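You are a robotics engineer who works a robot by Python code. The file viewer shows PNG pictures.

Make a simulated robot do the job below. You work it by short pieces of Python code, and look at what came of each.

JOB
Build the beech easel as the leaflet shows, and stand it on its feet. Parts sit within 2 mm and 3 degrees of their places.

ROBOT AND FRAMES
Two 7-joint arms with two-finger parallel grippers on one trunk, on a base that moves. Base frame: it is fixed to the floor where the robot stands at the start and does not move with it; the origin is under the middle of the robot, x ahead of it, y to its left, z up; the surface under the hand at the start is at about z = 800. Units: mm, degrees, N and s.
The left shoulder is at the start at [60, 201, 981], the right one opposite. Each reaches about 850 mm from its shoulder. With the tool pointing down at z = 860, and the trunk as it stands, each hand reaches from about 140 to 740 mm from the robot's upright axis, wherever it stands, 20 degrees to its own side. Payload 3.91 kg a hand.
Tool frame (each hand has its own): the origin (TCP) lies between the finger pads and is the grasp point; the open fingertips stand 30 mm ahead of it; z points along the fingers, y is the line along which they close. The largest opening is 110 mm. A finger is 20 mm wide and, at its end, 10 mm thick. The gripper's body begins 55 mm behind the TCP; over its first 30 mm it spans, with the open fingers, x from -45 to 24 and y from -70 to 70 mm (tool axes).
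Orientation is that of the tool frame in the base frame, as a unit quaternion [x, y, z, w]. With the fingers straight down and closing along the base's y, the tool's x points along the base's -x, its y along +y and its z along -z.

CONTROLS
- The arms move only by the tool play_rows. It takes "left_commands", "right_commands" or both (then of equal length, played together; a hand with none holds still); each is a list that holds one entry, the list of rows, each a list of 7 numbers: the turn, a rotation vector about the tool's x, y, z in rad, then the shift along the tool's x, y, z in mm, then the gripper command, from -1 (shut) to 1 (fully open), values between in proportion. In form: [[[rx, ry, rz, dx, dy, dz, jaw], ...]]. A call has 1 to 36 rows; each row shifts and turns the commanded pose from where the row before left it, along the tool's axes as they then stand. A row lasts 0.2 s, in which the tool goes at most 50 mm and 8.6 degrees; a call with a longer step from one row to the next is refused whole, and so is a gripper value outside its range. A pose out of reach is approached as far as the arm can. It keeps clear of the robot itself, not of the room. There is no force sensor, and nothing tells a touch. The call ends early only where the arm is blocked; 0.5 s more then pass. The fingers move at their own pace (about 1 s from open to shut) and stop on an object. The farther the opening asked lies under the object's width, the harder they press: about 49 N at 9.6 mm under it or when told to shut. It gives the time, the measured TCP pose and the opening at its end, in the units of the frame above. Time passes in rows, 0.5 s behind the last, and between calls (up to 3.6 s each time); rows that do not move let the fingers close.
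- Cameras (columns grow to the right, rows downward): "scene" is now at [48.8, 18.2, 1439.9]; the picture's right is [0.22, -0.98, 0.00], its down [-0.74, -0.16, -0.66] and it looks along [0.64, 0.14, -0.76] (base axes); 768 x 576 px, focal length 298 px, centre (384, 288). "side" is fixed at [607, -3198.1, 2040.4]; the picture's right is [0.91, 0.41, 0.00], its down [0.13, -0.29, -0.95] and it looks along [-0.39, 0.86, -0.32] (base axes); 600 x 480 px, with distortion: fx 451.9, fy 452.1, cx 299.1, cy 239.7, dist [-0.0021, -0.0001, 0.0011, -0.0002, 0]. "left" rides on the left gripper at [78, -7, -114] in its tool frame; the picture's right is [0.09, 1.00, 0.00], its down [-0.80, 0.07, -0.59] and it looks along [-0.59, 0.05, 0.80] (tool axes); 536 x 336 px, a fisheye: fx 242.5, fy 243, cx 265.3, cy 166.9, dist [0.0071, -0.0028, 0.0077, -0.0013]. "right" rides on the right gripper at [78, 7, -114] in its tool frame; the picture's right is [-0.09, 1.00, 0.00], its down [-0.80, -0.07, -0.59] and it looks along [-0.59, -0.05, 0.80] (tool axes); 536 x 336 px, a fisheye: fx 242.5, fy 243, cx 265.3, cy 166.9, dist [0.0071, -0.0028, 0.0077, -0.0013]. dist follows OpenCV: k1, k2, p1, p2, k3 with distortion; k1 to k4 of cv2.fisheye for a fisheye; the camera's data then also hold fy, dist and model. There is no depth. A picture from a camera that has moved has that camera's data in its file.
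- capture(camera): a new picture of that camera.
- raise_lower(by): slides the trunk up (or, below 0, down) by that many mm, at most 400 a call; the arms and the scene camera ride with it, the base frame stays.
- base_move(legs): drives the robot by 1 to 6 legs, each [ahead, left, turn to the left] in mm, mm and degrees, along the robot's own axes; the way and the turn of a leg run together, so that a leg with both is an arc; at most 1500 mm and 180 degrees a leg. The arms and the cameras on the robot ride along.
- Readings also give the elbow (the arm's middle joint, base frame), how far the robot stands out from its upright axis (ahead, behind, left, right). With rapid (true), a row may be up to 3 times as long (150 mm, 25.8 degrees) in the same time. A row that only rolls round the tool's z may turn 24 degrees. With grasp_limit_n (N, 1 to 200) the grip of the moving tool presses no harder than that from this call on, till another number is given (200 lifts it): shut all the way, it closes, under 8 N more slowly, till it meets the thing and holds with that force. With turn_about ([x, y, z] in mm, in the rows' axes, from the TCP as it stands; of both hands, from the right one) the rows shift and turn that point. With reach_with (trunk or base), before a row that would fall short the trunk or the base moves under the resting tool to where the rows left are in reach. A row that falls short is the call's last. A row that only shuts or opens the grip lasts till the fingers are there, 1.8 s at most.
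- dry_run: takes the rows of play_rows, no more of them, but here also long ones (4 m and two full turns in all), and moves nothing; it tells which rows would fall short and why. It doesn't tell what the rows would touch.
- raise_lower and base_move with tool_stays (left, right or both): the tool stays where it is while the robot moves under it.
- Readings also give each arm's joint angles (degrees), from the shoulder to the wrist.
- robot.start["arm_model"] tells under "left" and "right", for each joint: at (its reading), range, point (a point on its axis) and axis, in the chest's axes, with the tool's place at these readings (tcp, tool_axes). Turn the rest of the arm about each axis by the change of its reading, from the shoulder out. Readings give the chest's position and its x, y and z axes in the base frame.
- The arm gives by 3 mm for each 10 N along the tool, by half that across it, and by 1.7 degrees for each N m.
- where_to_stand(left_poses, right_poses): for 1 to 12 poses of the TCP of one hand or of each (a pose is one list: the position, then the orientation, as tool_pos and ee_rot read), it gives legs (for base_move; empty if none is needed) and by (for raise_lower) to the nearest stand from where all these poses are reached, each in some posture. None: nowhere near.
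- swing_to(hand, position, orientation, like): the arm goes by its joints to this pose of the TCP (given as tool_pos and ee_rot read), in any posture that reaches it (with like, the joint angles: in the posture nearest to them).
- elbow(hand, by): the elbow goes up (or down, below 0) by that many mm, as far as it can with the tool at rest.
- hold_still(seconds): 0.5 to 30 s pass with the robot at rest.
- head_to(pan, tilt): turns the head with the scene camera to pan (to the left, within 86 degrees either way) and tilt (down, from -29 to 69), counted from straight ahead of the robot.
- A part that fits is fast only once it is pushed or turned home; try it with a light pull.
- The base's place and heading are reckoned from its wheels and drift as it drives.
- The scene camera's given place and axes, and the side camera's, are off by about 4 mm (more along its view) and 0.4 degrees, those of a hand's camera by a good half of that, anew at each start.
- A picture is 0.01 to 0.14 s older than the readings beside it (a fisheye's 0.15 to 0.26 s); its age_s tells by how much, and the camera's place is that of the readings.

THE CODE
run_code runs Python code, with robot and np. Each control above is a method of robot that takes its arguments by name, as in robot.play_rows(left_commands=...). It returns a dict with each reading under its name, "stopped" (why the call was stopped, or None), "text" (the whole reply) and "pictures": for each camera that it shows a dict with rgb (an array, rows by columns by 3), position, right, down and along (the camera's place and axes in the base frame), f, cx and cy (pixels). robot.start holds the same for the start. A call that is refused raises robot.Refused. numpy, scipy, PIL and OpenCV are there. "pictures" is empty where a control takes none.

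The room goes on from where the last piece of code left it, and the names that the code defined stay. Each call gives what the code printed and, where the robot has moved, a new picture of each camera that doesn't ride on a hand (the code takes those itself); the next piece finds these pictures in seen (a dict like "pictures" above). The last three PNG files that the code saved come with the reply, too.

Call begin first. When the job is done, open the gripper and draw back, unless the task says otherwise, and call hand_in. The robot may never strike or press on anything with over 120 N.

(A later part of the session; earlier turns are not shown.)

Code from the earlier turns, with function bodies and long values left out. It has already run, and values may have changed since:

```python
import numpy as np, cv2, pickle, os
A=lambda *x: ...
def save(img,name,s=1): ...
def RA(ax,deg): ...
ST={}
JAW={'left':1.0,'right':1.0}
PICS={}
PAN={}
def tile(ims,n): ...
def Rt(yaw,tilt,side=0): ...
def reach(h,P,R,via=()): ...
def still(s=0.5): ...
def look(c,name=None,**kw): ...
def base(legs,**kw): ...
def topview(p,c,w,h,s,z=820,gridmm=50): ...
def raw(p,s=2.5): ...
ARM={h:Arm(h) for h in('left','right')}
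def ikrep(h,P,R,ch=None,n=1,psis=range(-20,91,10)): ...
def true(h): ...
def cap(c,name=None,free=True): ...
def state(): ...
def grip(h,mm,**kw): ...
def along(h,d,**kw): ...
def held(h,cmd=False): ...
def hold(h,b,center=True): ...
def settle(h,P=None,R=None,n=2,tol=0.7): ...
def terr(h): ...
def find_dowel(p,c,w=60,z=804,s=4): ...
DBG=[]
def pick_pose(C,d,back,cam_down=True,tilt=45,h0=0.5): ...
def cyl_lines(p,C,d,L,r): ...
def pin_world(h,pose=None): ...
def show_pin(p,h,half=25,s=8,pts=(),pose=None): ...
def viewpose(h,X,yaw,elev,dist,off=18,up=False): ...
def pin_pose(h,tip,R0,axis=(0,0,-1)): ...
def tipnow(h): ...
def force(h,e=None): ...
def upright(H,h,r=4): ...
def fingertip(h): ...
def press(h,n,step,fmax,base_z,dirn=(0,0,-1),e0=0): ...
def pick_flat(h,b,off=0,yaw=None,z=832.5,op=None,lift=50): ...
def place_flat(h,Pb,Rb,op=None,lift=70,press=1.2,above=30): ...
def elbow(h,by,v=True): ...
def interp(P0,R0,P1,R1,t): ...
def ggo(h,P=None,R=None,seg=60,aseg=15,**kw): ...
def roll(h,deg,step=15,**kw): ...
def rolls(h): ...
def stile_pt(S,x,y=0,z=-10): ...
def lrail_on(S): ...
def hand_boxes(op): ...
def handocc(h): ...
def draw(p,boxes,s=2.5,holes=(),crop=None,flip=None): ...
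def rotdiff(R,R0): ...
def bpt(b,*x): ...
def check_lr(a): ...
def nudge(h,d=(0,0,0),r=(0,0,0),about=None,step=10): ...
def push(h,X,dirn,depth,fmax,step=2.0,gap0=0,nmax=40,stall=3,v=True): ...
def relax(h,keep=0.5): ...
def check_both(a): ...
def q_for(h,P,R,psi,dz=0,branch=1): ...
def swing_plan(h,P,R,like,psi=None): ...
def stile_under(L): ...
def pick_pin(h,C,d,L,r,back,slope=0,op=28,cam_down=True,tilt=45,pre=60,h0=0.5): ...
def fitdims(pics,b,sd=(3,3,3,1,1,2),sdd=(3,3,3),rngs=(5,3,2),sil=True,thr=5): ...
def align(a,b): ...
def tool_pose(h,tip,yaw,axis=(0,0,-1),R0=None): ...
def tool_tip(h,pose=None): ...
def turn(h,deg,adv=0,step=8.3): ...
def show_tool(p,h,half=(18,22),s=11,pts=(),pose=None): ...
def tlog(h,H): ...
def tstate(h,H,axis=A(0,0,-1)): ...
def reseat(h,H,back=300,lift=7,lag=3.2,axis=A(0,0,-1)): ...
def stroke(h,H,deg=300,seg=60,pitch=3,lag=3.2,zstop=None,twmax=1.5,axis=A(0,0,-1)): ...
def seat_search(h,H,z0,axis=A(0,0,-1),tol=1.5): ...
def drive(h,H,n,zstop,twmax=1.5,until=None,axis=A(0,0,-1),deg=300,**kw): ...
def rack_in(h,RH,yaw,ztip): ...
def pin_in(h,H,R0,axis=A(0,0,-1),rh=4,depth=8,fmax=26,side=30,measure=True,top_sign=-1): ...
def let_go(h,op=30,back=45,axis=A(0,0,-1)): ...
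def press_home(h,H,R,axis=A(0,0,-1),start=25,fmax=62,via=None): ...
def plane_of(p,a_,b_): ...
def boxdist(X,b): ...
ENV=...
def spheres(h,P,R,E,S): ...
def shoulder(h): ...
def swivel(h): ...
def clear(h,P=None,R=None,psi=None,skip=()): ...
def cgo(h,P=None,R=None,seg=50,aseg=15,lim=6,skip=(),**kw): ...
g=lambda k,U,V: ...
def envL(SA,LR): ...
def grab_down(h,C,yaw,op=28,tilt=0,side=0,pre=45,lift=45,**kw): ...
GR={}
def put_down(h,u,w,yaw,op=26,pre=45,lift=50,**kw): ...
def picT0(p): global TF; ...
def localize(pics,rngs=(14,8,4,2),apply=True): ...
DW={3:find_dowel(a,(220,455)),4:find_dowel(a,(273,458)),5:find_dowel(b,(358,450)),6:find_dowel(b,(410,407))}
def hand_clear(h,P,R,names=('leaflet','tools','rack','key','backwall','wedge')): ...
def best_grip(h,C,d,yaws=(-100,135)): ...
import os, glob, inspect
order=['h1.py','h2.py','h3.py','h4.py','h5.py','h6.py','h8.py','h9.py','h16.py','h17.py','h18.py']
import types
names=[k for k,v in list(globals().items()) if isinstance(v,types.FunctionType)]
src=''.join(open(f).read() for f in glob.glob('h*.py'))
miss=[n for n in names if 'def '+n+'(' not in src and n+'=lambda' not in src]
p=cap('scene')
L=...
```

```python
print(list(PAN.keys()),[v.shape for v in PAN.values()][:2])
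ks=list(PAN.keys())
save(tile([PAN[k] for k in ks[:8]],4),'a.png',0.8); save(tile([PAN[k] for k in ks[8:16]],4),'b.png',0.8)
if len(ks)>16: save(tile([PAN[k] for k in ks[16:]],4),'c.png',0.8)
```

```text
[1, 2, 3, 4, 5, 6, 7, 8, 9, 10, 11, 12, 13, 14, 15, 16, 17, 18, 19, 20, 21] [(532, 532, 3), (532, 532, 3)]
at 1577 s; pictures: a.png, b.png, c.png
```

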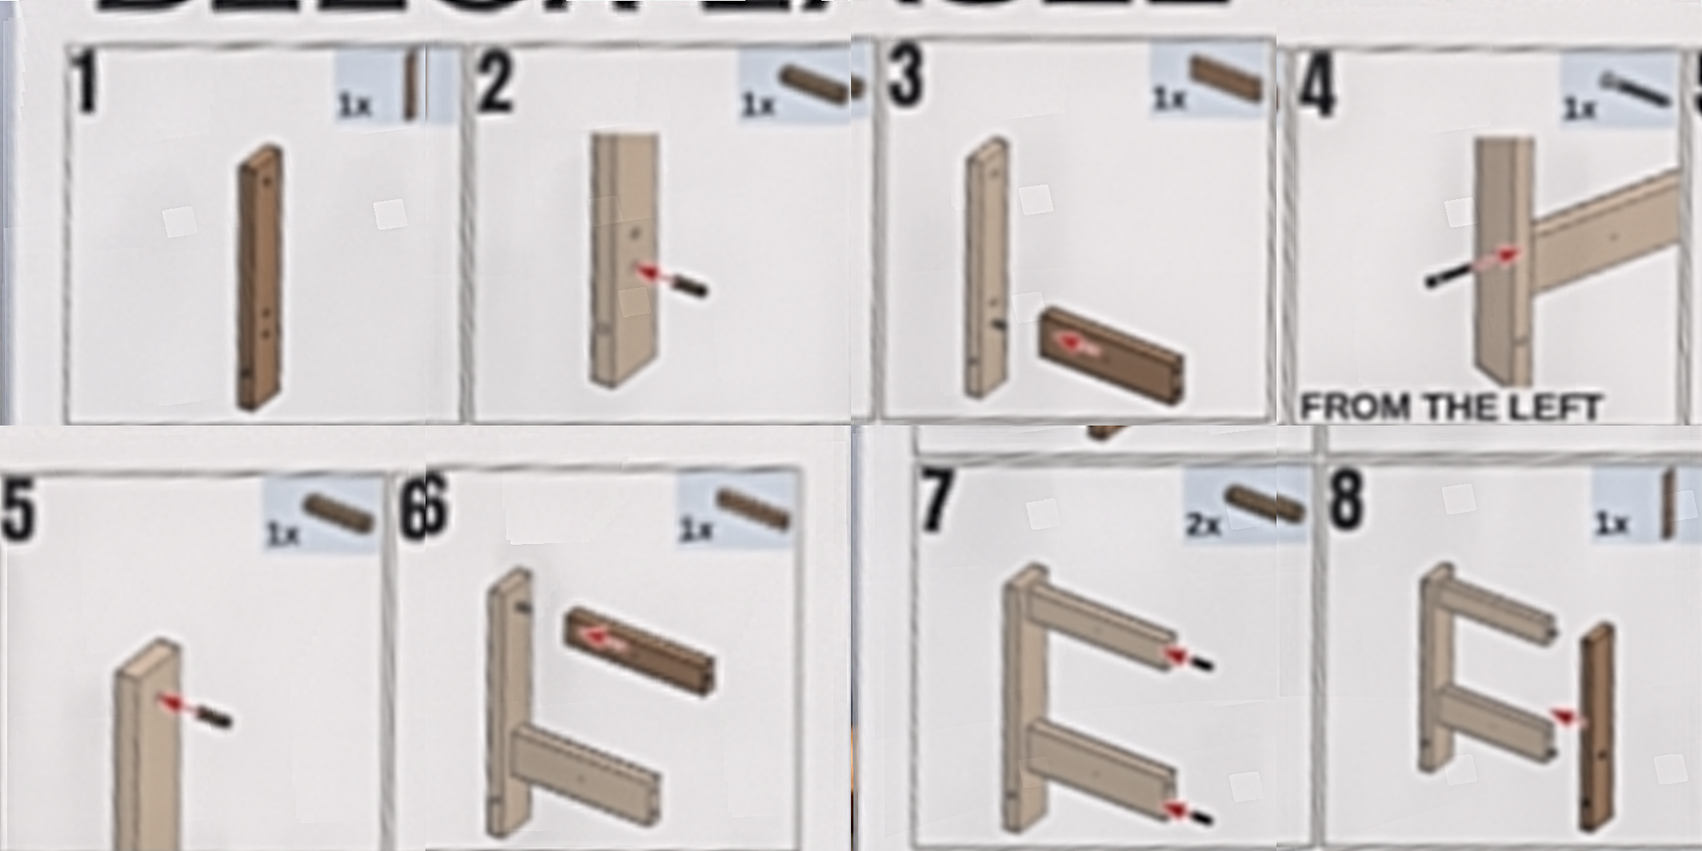

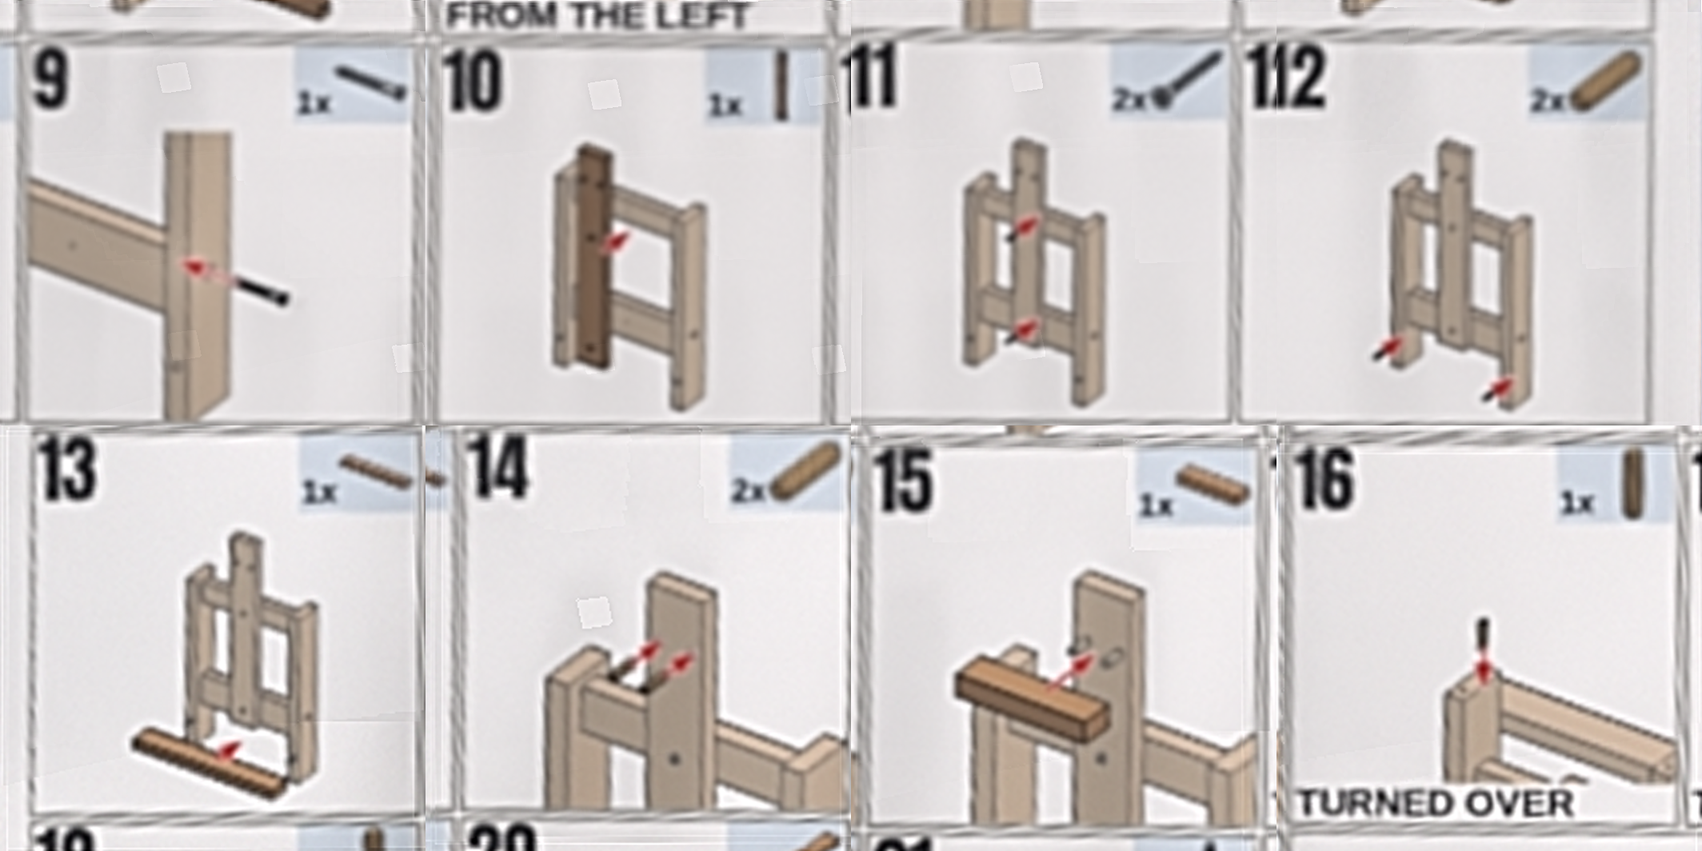

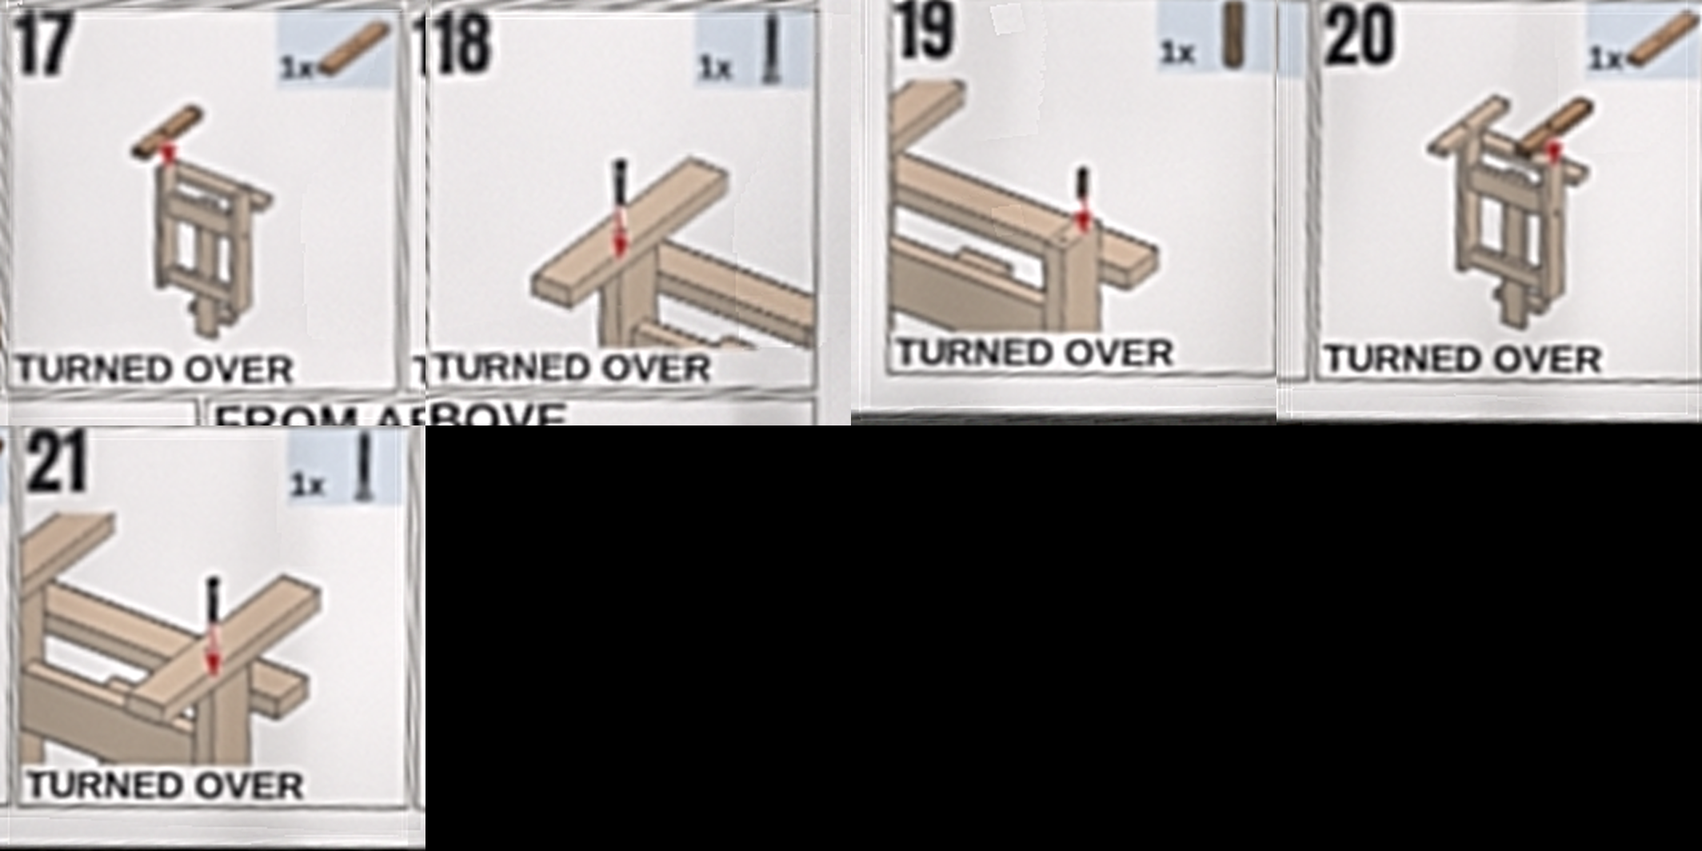

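```python
h='right'
def ferry(C,yaw,dest,dyaw=0,tilt=0,ox=0,oy=0,op=28,zup=1010,mid=(190,455)):
    Cg=A(C)+Rt(yaw,0)@A(ox,oy,0)
    R=Rt(yaw,tilt); top=A(Cg[0],Cg[1],800)-R[:,2]*30; top[2]=zup
    cgo(h,top,Rt(yaw,tilt),seg=70,aseg=25)
    grab_down(h,Cg,yaw,op,tilt)
    if ST[h+'_opening']<1.5: raise RuntimeError('nothing in the hand')
    cgo(h,top,seg=70); cgo(h,A(mid[0],mid[1],zup),Rt(dyaw,0),seg=70,aseg=25)
    D=A(dest[0],dest[1],0)+Rt(dyaw,0)@A(ox,0,0)
    cgo(h,A(D[0]-15,D[1],zup-50),Rt(dyaw,tilt),seg=80)
    put_down(h,D[0],D[1],dyaw); cgo(h,A(D[0]-15,D[1],zup-50),seg=80); a=look(h)
    cgo(h,A(mid[0],mid[1],zup),Rt(0,0),seg=80)
    return a
cgo(h,A(200,455,1030),Rt(0,0))
a=ferry(DW[3][0],-90,(200,680))
save(raw(a),'a.png'); state()
```

```text
right opening 28.3 err [ 0.18  0.25 -0.5 ]
right opening 6.2 err [-0.35  1.39  1.6 ]
down err [0.79 1.15 1.3 ] opening 6.2 6.2
nearest (19, 'leaflet', 42)
right opening 10.9 err [ 0.37  1.03 -1.1 ]
right opening 26.1 err [-0.76  0.71 -0.5 ]
left [-457.4   566.98 1240.1 ] z [-0.  0. -1.] x [ 0.02 -1.   -0.  ] op 99.7 q [-31.5 -14.2   9.  115.1 -13.1  92.1  41.3] el [-659.28  330.19 1434.1 ]
right [ 189.78  454.72 1012.1 ] z [-0. -0. -1.] x [-1.    0.01  0.  ] op 26.1 q [ 34.4  -2.5 -44.7 123.9  -8.7  38.5  17.6] el [   3.73  394.06 1460.9 ]
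robot [-311.32  346.35   90.83] chest z 1142.4999999999998 t 1617.4
at 1617 s; pictures: scene, side, a.png
```

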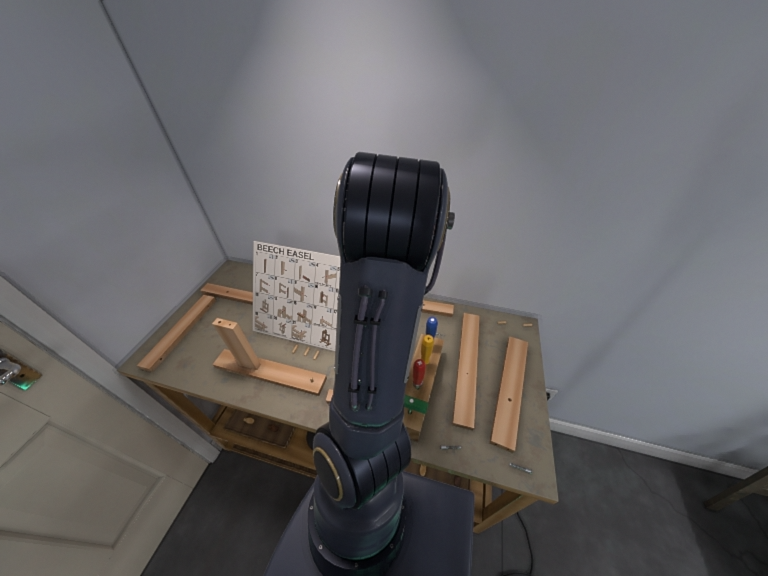

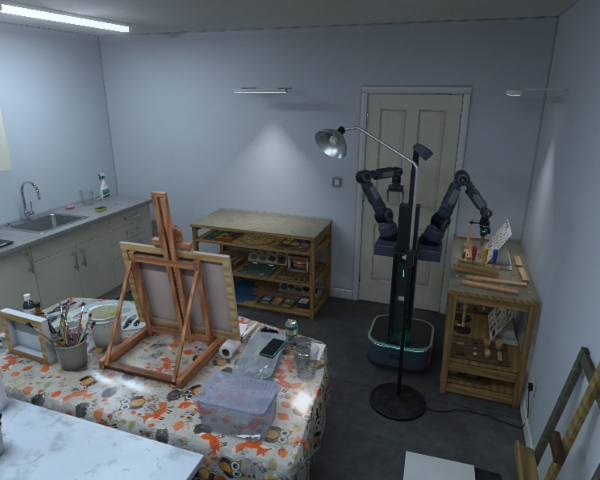

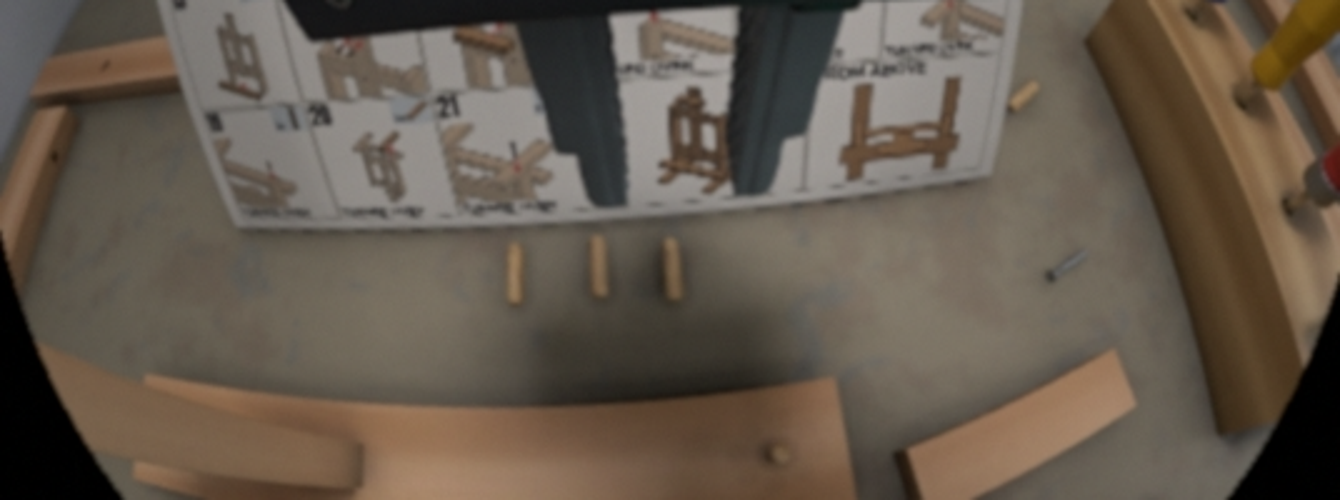

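```python
a=ferry(DW[4][0],-76,(200,640),ox=-10,zup=1030)
a=ferry(DW[5][0],86,(200,600),tilt=10,zup=1040)
a=ferry(DW[6][0],-4,(200,560),zup=1040)
save(raw(a),'a.png'); state()
```

```text
right opening 28.2 err [-0.79  1.88 -0.7 ]
nearest (17, 'leaflet', 37)
nearest (21, 'leaflet', 37)
right opening 6.1 err [-0.87  0.78 -0.  ]
down err [-0.25  0.13  0.55] opening 6.1 6.1
nearest (20, 'leaflet', 36)
nearest (11, 'leaflet', 42)
right opening 11.0 err [-0.06 -0.13  1.1 ]
right opening 26.0 err [-0.44  0.2   0.7 ]
right opening 28.3 err [ 0.16 -0.27  0.2 ]
nearest (22, 'leaflet', 34)
right opening 6.1 err [ 0.41  0.42 -0.08]
down err [ 0.79 -0.04  0.99] opening 6.1 6.1
right cmd [ 362.05  445.23 1040.  ] err [-2.62  1.53  2.2 ] [-0.43  0.    0.35] open 6.1
nearest (23, 'leaflet', 30)
nearest (22, 'leaflet', 42)
right opening 11.0 err [-0.24 -1.36 -0.58]
right opening 26.3 err [-0.79  0.88 -0.48]
right cmd [ 302.34  431.13 1040.  ] err [-0.92 -1.39 -3.7 ] [ 0.13  0.34 -0.02] open 26.0
right opening 28.3 err [ 1.43 -0.41 -1.4 ]
right opening 6.3 err [-0.64  0.13 -0.5 ]
down err [-1.65 -0.4   0.57] opening 6.3 6.3
nearest (19, 'leaflet', 46)
right opening 11.5 err [-0.35  0.9  -0.5 ]
right opening 25.9 err [ 0.5   1.64 -0.6 ]
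left [-458.03  568.03 1241.5 ] z [-0.  0. -1.] x [ 0.02 -1.   -0.  ] op 99.7 q [-31.5 -14.2   9.  114.9 -13.1  92.2  41.3] el [-658.52  328.13 1435.3 ]
right [ 187.79  453.56 1038.6 ] z [-0.01  0.   -1.  ] x [-1.   -0.    0.01] op 26.2 q [ 27.1  -9.3 -48.  122.4 -16.2  45.5  24.2] el [ -11.42  362.03 1462.9 ]
robot [-311.32  346.35   90.83] chest z 1139.9999999999998 t 1736.2
at 1736 s; pictures: scene, side, a.png
```

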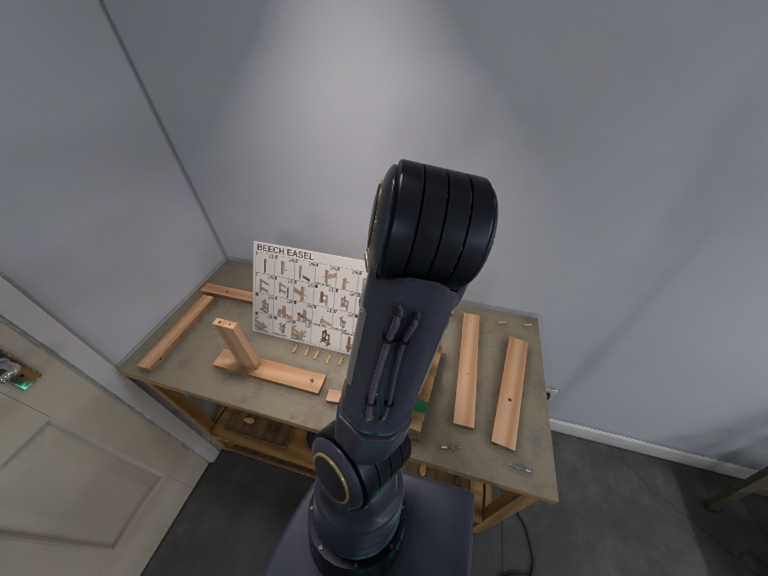

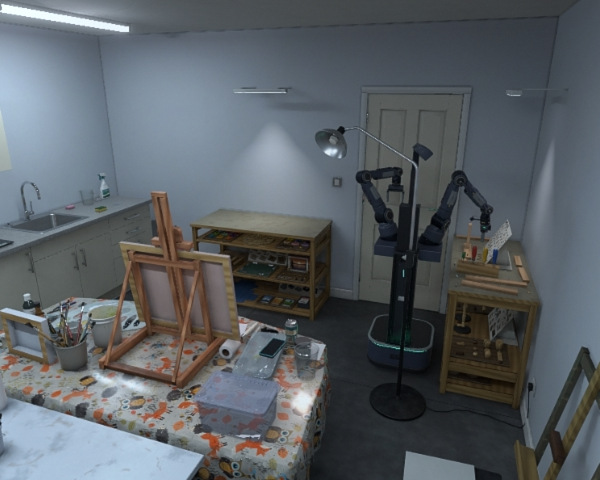

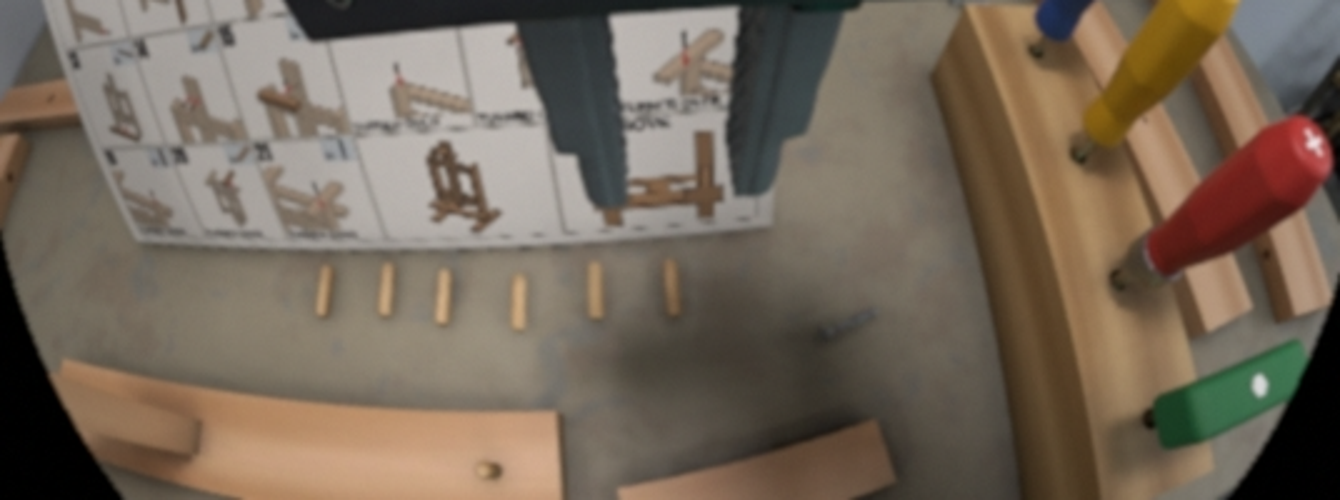

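```python
grip(h,90)
cgo(h,A(200,470,900),Rt(0,0)); a=look(h)
cgo(h,A(200,455,1050),Rt(0,0),seg=80)
cgo(h,A(440,330,1030),Rt(0,0),seg=80); b=look(h)
cgo(h,A(440,330,960),Rt(0,0),seg=80); b2=look(h)
save(tile([topview(a,(169,472),80,80,7,z=803,gridmm=10),topview(b2,(383,324),80,80,7,z=803,gridmm=10)],2),'a.png')
save(tile([raw(b,2),raw(b2,2)],1),'b.png')
```

```text
right opening 89.9 err [-0.38 -1.17 -1.3 ]
nearest (21, 'rack', 42)
nearest (24, 'tools', 42)
at 1751 s; pictures: scene, side, a.png, b.png
```

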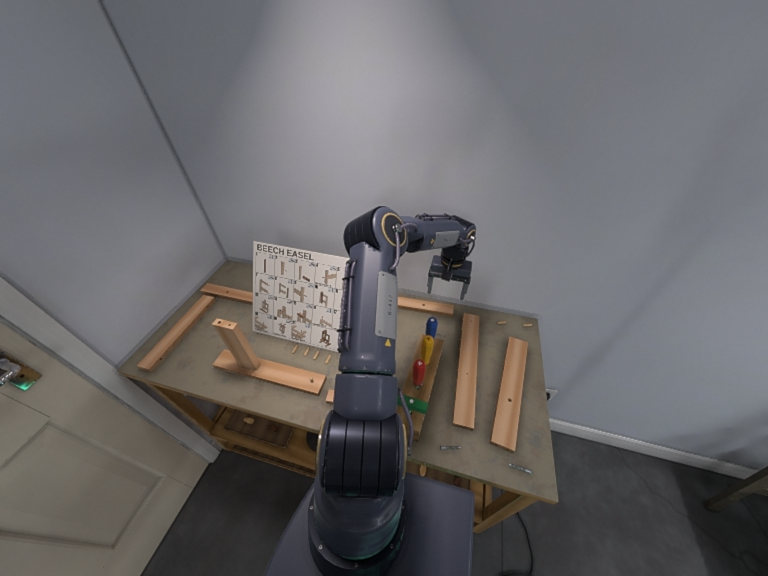

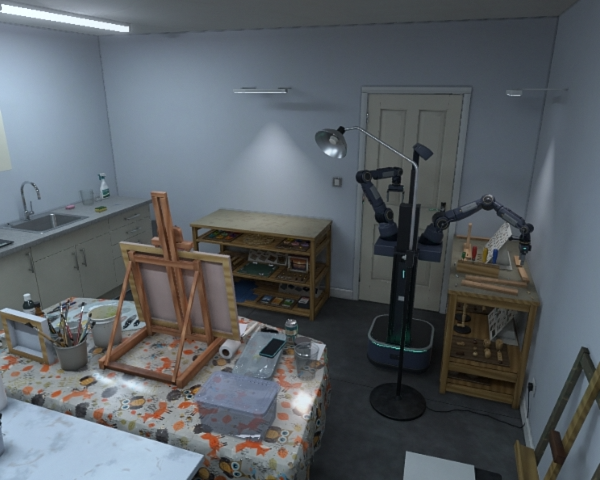

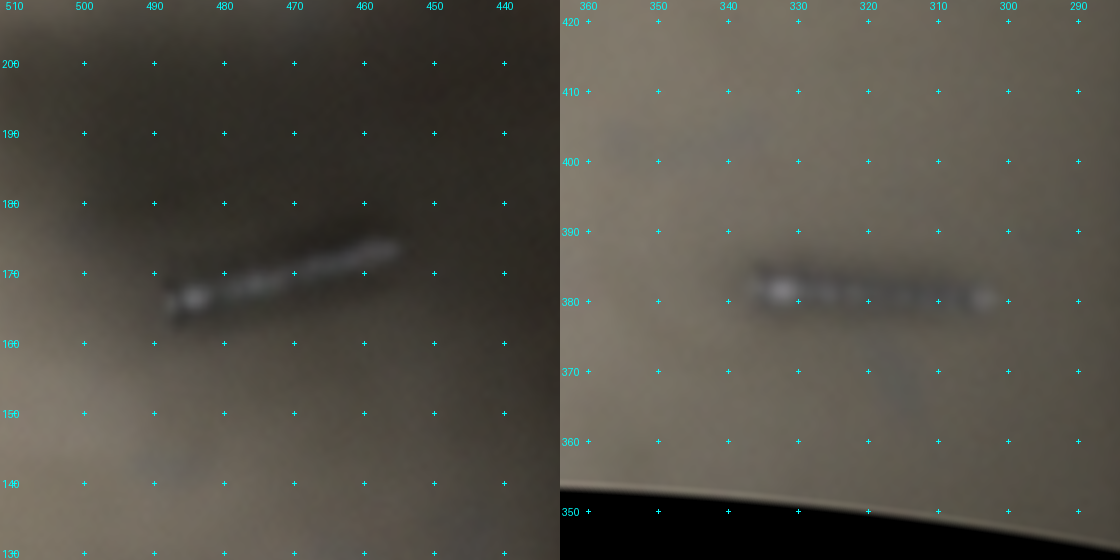

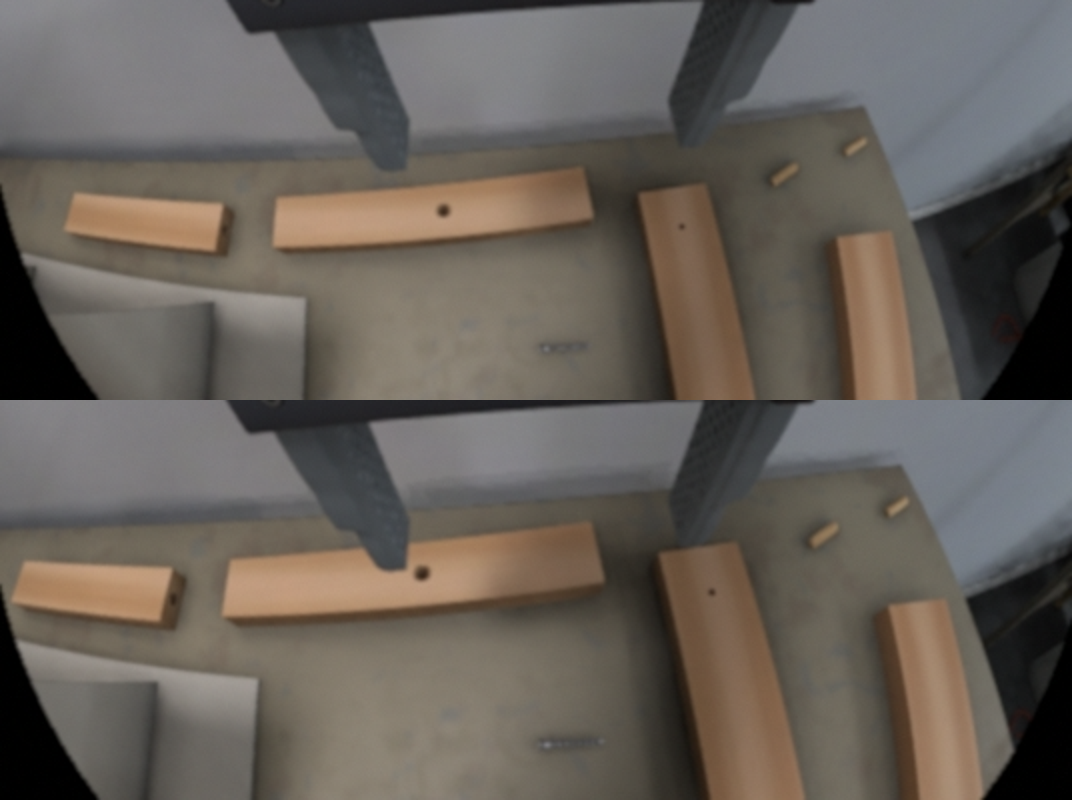

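```python
cgo(h,A(420,325,1045),Rt(0,0),seg=80)
a=ferry(A(381.2,320,803),-93,(163,580),oy=14,op=50,zup=1045)
a=ferry(A(169.7,471.5,803),-77,(163,620),zup=1030)
save(raw(a),'a.png'); state()
```

```text
right opening 49.6 err [-1.17 -1.2   1.  ]
right opening 2.8 err [ 1.75  0.4  -1.9 ]
down err [1.52 0.04 0.54] opening 2.8 2.8
right opening 10.4 err [ 1.53  0.57 -0.5 ]
right opening 25.6 err [-0.03  1.18 -1.9 ]
right opening 28.6 err [-0.53 -0.31 -1.7 ]
right opening 2.5 err [ 0.61  0.31 -0.6 ]
down err [0.35 1.28 0.31] opening 2.5 2.5
nearest (17, 'stileA', 46)
right opening 11.3 err [ 0.66  0.13 -0.4 ]
right opening 26.3 err [ 1.72  2.36 -1.6 ]
left [-456.95  567.75 1240.6 ] z [-0.  0. -1.] x [ 0.02 -1.   -0.  ] op 99.7 q [-31.5 -14.2   9.  115.  -13.1  92.1  41.3] el [-659.73  329.42 1434.4 ]
right [ 189.96  454.51 1029.3 ] z [ 0.  0. -1.] x [-1. -0. -0.] op 26.3 q [ -30.8   10.9 -117.9  122.9   12.3   42.6   -2.8] el [ -18.3   460.84 1462.8 ]
robot [-311.32  346.35   90.83] chest z 1141.1999999999998 t 1832.4
at 1832 s; pictures: scene, side, a.png
```

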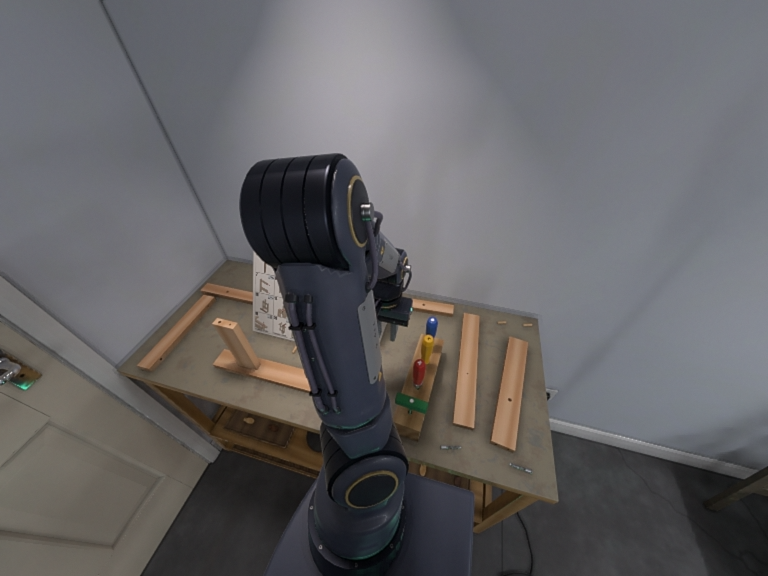

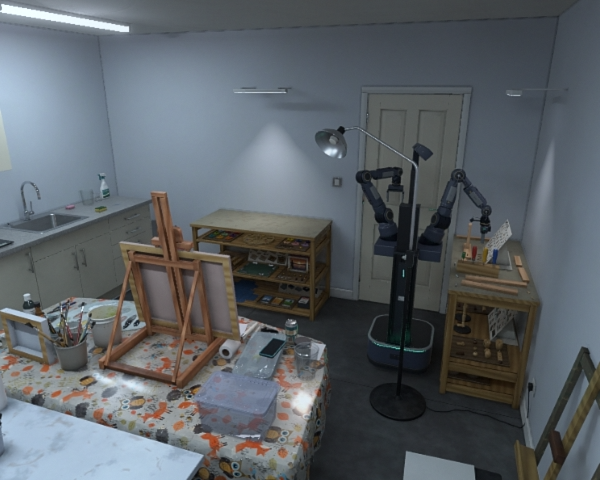

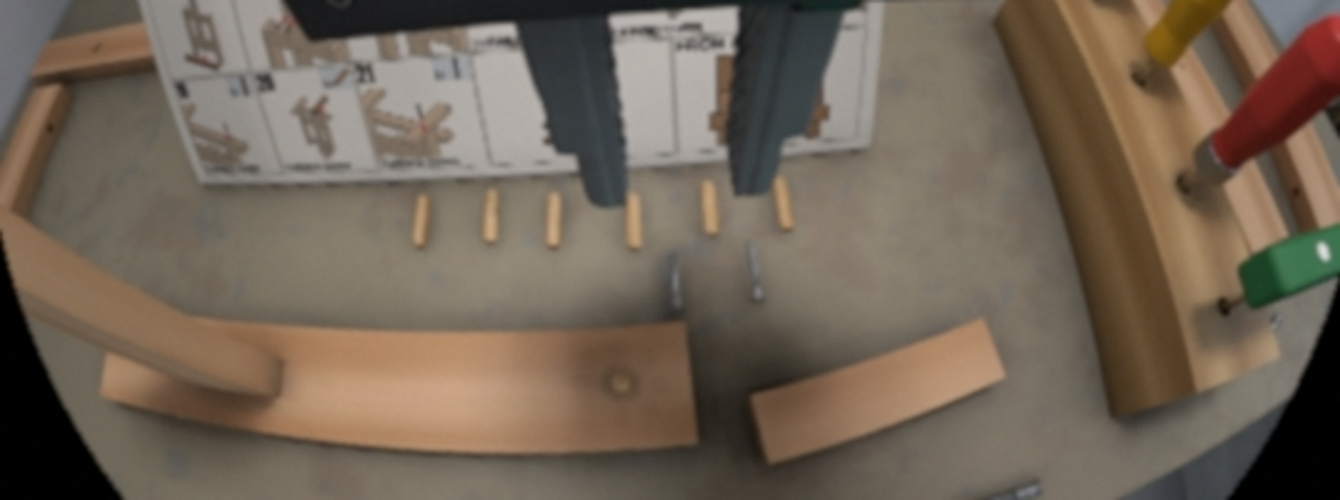

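```python
print(ARM['right'].l1,ARM['right'].l2,ARM['right'].rg.T, shoulder('right'))
for C in([488,125],[503,40]):
    for yaw,tl in((20,30),(20,40),(0,30),(-20,30),(-45,30)):
        R=Rt(yaw,tl); P=A(C[0],C[1],806)-R[:,2]*30
        print(C,yaw,tl,ikrep(h,P,R,psis=[0,10,20]),hand_clear(h,P,R))
grip(h,80)
cgo(h,A(230,440,1060),Rt(0,0)); cgo(h,A(400,200,1060),Rt(0,15),seg=80); cgo(h,A(470,110,900),Rt(0,30),seg=80); b=look(h)
save(raw(b),'b.png'); save(topview(b,(480,85),180,130,5,z=804,gridmm=20),'a.png'); state()
```

```text
338.0367731475379 312.01790012754077 [[-129.  -84. -147.    2. -164. -115. -172.]
 [ 129.  118.  147.  152.  164.  115.  172.]] [-103.9   405.94 1141.2 ]
[488, 125] 20 30 r m1 psi0 [ 128   63   12   48 -141  -40   99] el[ 173  221 1201] 52.927371974345476
[488, 125] 20 40 right none 53.73243075331811
[488, 125] 0 30 r m3 psi0 [ 126   59   12   59 -142  -24  117] el[ 178  239 1226] 60.0
[488, 125] -20 30 r m7 psi0 [122  56  11  63  14  14 -19] el[ 186  261 1237] 52.927371974345476
[488, 125] -45 30 r m13 psi0 [ 116   56    9   61  145  -20 -126] el[ 200  288 1231] 28.758837455026992
[503, 40] 20 30 right none 37.927371974345476
[503, 40] 20 40 right none 38.73243075331811
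[503, 40] 0 30 right none 45.0
[503, 40] -20 30 r m2 psi0 [127  66  12  41  15  27 -24] el[ 176  222 1184] 37.927371974345476
[503, 40] -45 30 r m7 psi0 [122  66  11  41 -17  29  30] el[ 191  247 1182] 13.758837455026992
right opening 79.4 err [-0.14 -0.48 -0.8 ]
left [-456.7   565.53 1241.6 ] z [-0.  0. -1.] x [ 0.02 -1.   -0.  ] op 99.7 q [-31.5 -14.2   9.  115.1 -13.1  92.   41.3] el [-659.67  330.32 1434.7 ]
right [470.27 111.09 899.  ] z [ 0.5   0.   -0.87] x [-0.87  0.   -0.5 ] op 79.4 q [ -33.7  -59.9 -127.8   61.   -27.2   28.7  -21.8] el [ 109.4  167.4 1244.5]
robot [-311.32  346.35   90.83] chest z 1142.5999999999997 t 1844.5
at 1844 s; pictures: scene, side, b.png, a.png
```

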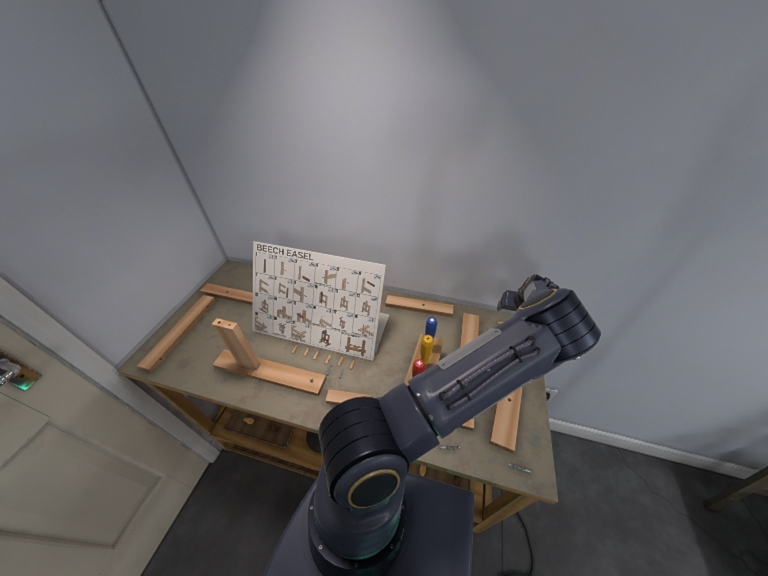

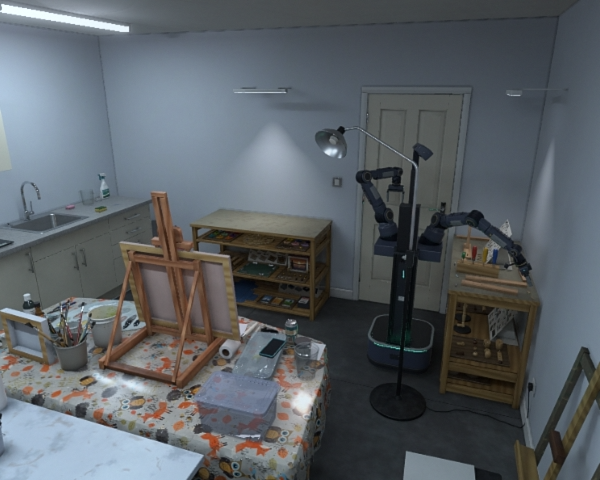

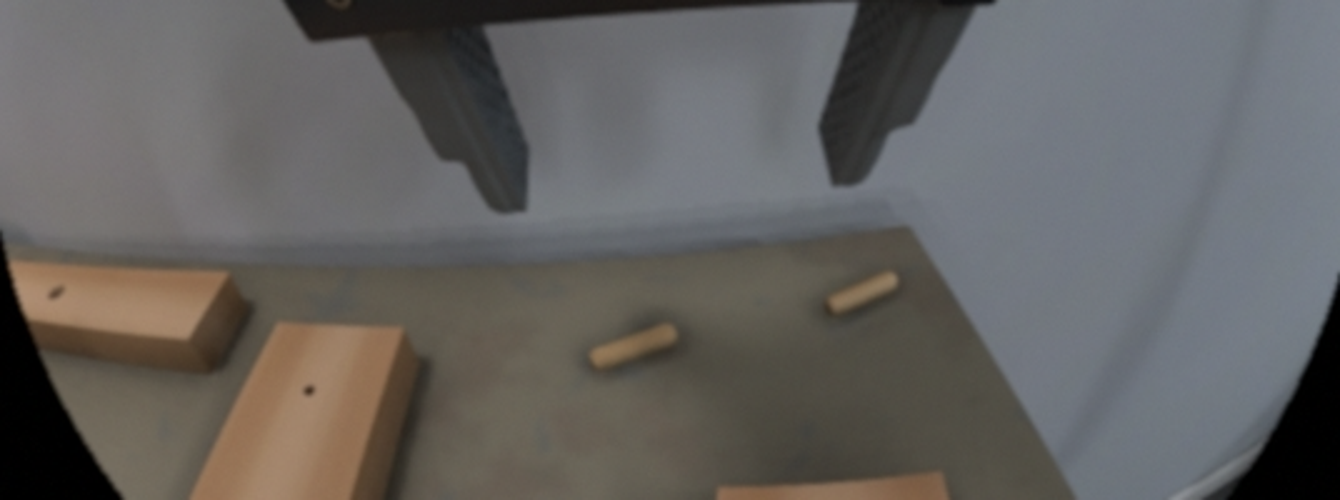

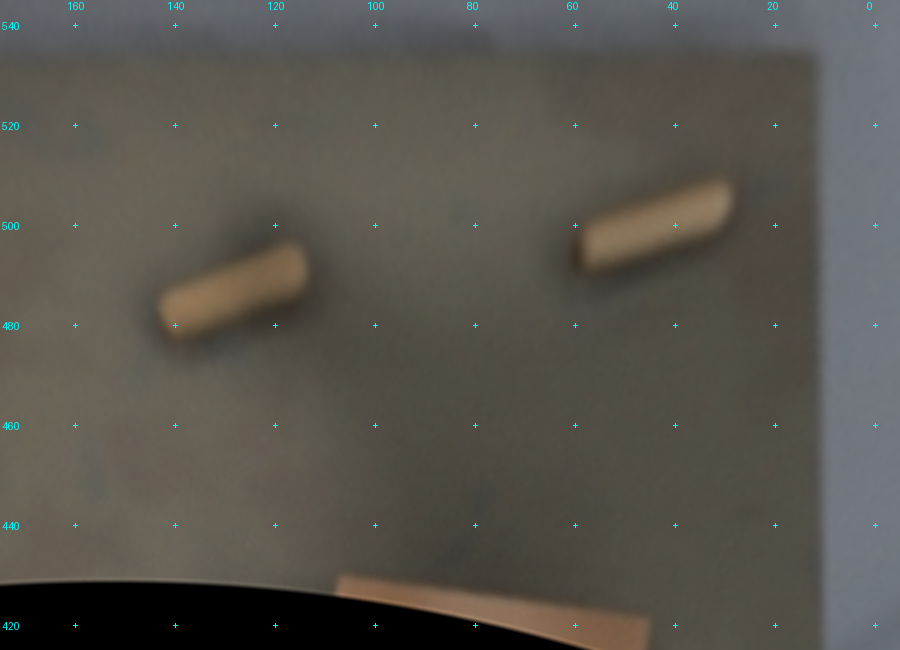

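```python
cgo(h,A(400,130,960),Rt(0,25),seg=80)
base([[0,0,-20]]); state()
cgo(h,A(470,90,890),Rt(10,30),seg=80); settle(h,n=1); b=look(h)
D7=find_dowel(b,(487,128)); D8=find_dowel(b,(500.5,44))
save(tile(DBG[-2:],2),'a.png')
for D in(D7,D8):
    ya=np.degrees(np.arctan2(D[1][1],D[1][0]))+90; R=Rt(ya,30); P=D[0]+RA([0,0,1],ya)@A(6.7,0,2)-R[:,2]*30
    print(ya,reach(h,P,R),clear(h,P,R))
```

```text
base [-304.39  343.76   70.93] None [287.0, 287.0, 430.0, 724.0]
left [-374.47  605.04 1240.4 ] z [-0.  0. -1.] x [-0.32 -0.95 -0.  ] op 99.7 q [-31.5 -14.3   9.  115.3 -13.1  91.8  41.2] el [-643.77  451.1  1435.6 ]
right [283.67 -97.7  961.2 ] z [ 0.4  -0.14 -0.91] x [-0.85  0.31 -0.42] op 79.4 q [ -22.4  -46.1 -125.5   79.6  -22.2   29.6  -20.6] el [ -11.09   67.7  1334.6 ]
robot [-304.39  343.76   70.93] chest z 1142.2999999999997 t 1848.3
dowel [486.44 129.69 804.  ] yaw -69.4 L 29.4 W 11.4
dowel [500.3   45.99 804.  ] yaw -69.3 L 31.2 W 11.7
20.643354866261433 (True, 'every row is in reach') [(39, 'backwall', 42), (161, 'rack', 36), (176, 'tools', 2)]
20.71933620051678 (True, 'every row is in reach') [(25, 'backwall', 42), (168, 'tools', 2), (174, 'key', 2)]
at 1854 s; pictures: scene, side, a.png
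```

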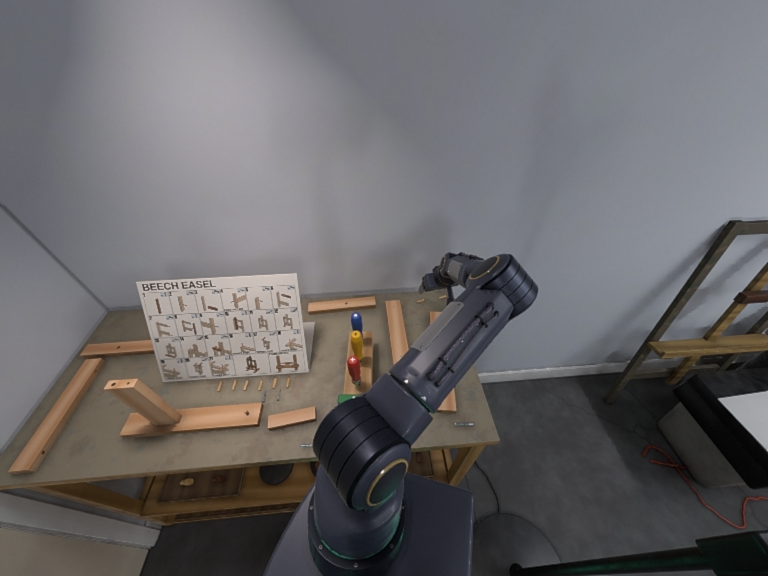

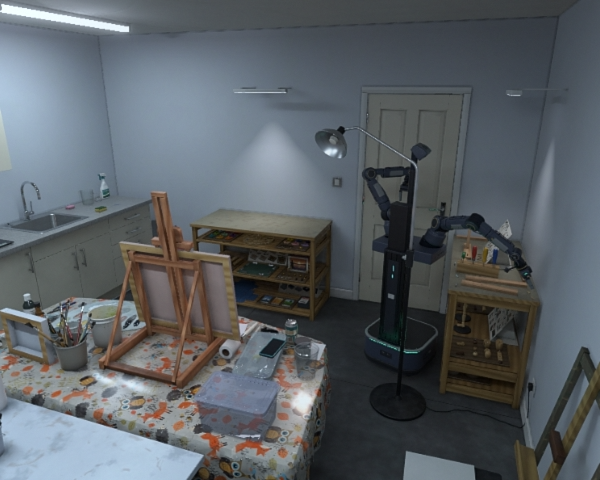

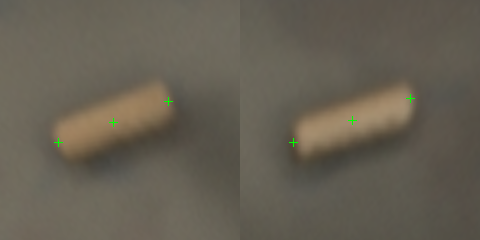

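```python
for D,wd in((D7,520),(D8,478)):
    ya=np.degrees(np.arctan2(D[1][1],D[1][0]))+90; C=D[0]+RA([0,0,1],ya)@A(6.2,0,0)
    cgo(h,A(C[0]-40,C[1],920),Rt(ya,30),seg=80)
    grab_down(h,C,ya,52,30)
    if not 24<ST[h+'_opening']<31: raise RuntimeError('grip')
    cgo(h,A(400,140,1000),Rt(0,20),seg=80); cgo(h,A(330,220,1065),Rt(-30,5),seg=80,aseg=20); cgo(h,A(190,450,1065),Rt(-90,0),seg=80,aseg=20)
    cgo(h,A(180,wd-6,950),seg=80); GR[h]=(0,0); put_down(h,180,wd-6,-90,op=44)
    cgo(h,A(180,470,1065),seg=80); cgo(h,A(230,400,1065),Rt(0,0),seg=80,aseg=25); a=look(h); cgo(h,A(380,160,1065),Rt(0,15),seg=80)
save(raw(a),'a.png'); state()
```

```text
right opening 51.8 err [-0.31  1.03 -0.3 ]
right opening 28.6 err [ 0.71 -0.66  0.12]
down err [-0.81  0.53  0.92] opening 28.6 28.6
nearest (18, 'leaflet', 46)
right opening 33.9 err [ 0.82  0.89 -0.9 ]
right opening 43.9 err [ 1.2   0.56 -0.2 ]
right opening 51.8 err [-1.26  0.53 -1.  ]
right opening 28.8 err [ 0.19 -0.58 -0.48]
down err [-0.27 -0.58 -0.11] opening 28.8 28.8
right opening 33.7 err [-1.49  0.85  1.7 ]
right opening 43.9 err [-1.92  0.48  2.  ]
left [-372.26  605.08 1241.1 ] z [-0.  0. -1.] x [-0.32 -0.95 -0.  ] op 99.7 q [-31.5 -14.3   9.  115.3 -13.1  91.8  41.2] el [-644.77  451.17 1438.3 ]
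right [ 381.02  159.68 1064.3 ] z [ 0.26  0.   -0.97] x [-0.97 -0.   -0.26] op 43.9 q [ -45.4  -20.6 -125.7   86.9  -18.1   46.7   -9. ] el [  52.73  190.07 1412.  ]
robot [-304.39  343.76   70.93] chest z 1142.9999999999998 t 1941.0
at 1941 s; pictures: scene, side, a.png
```

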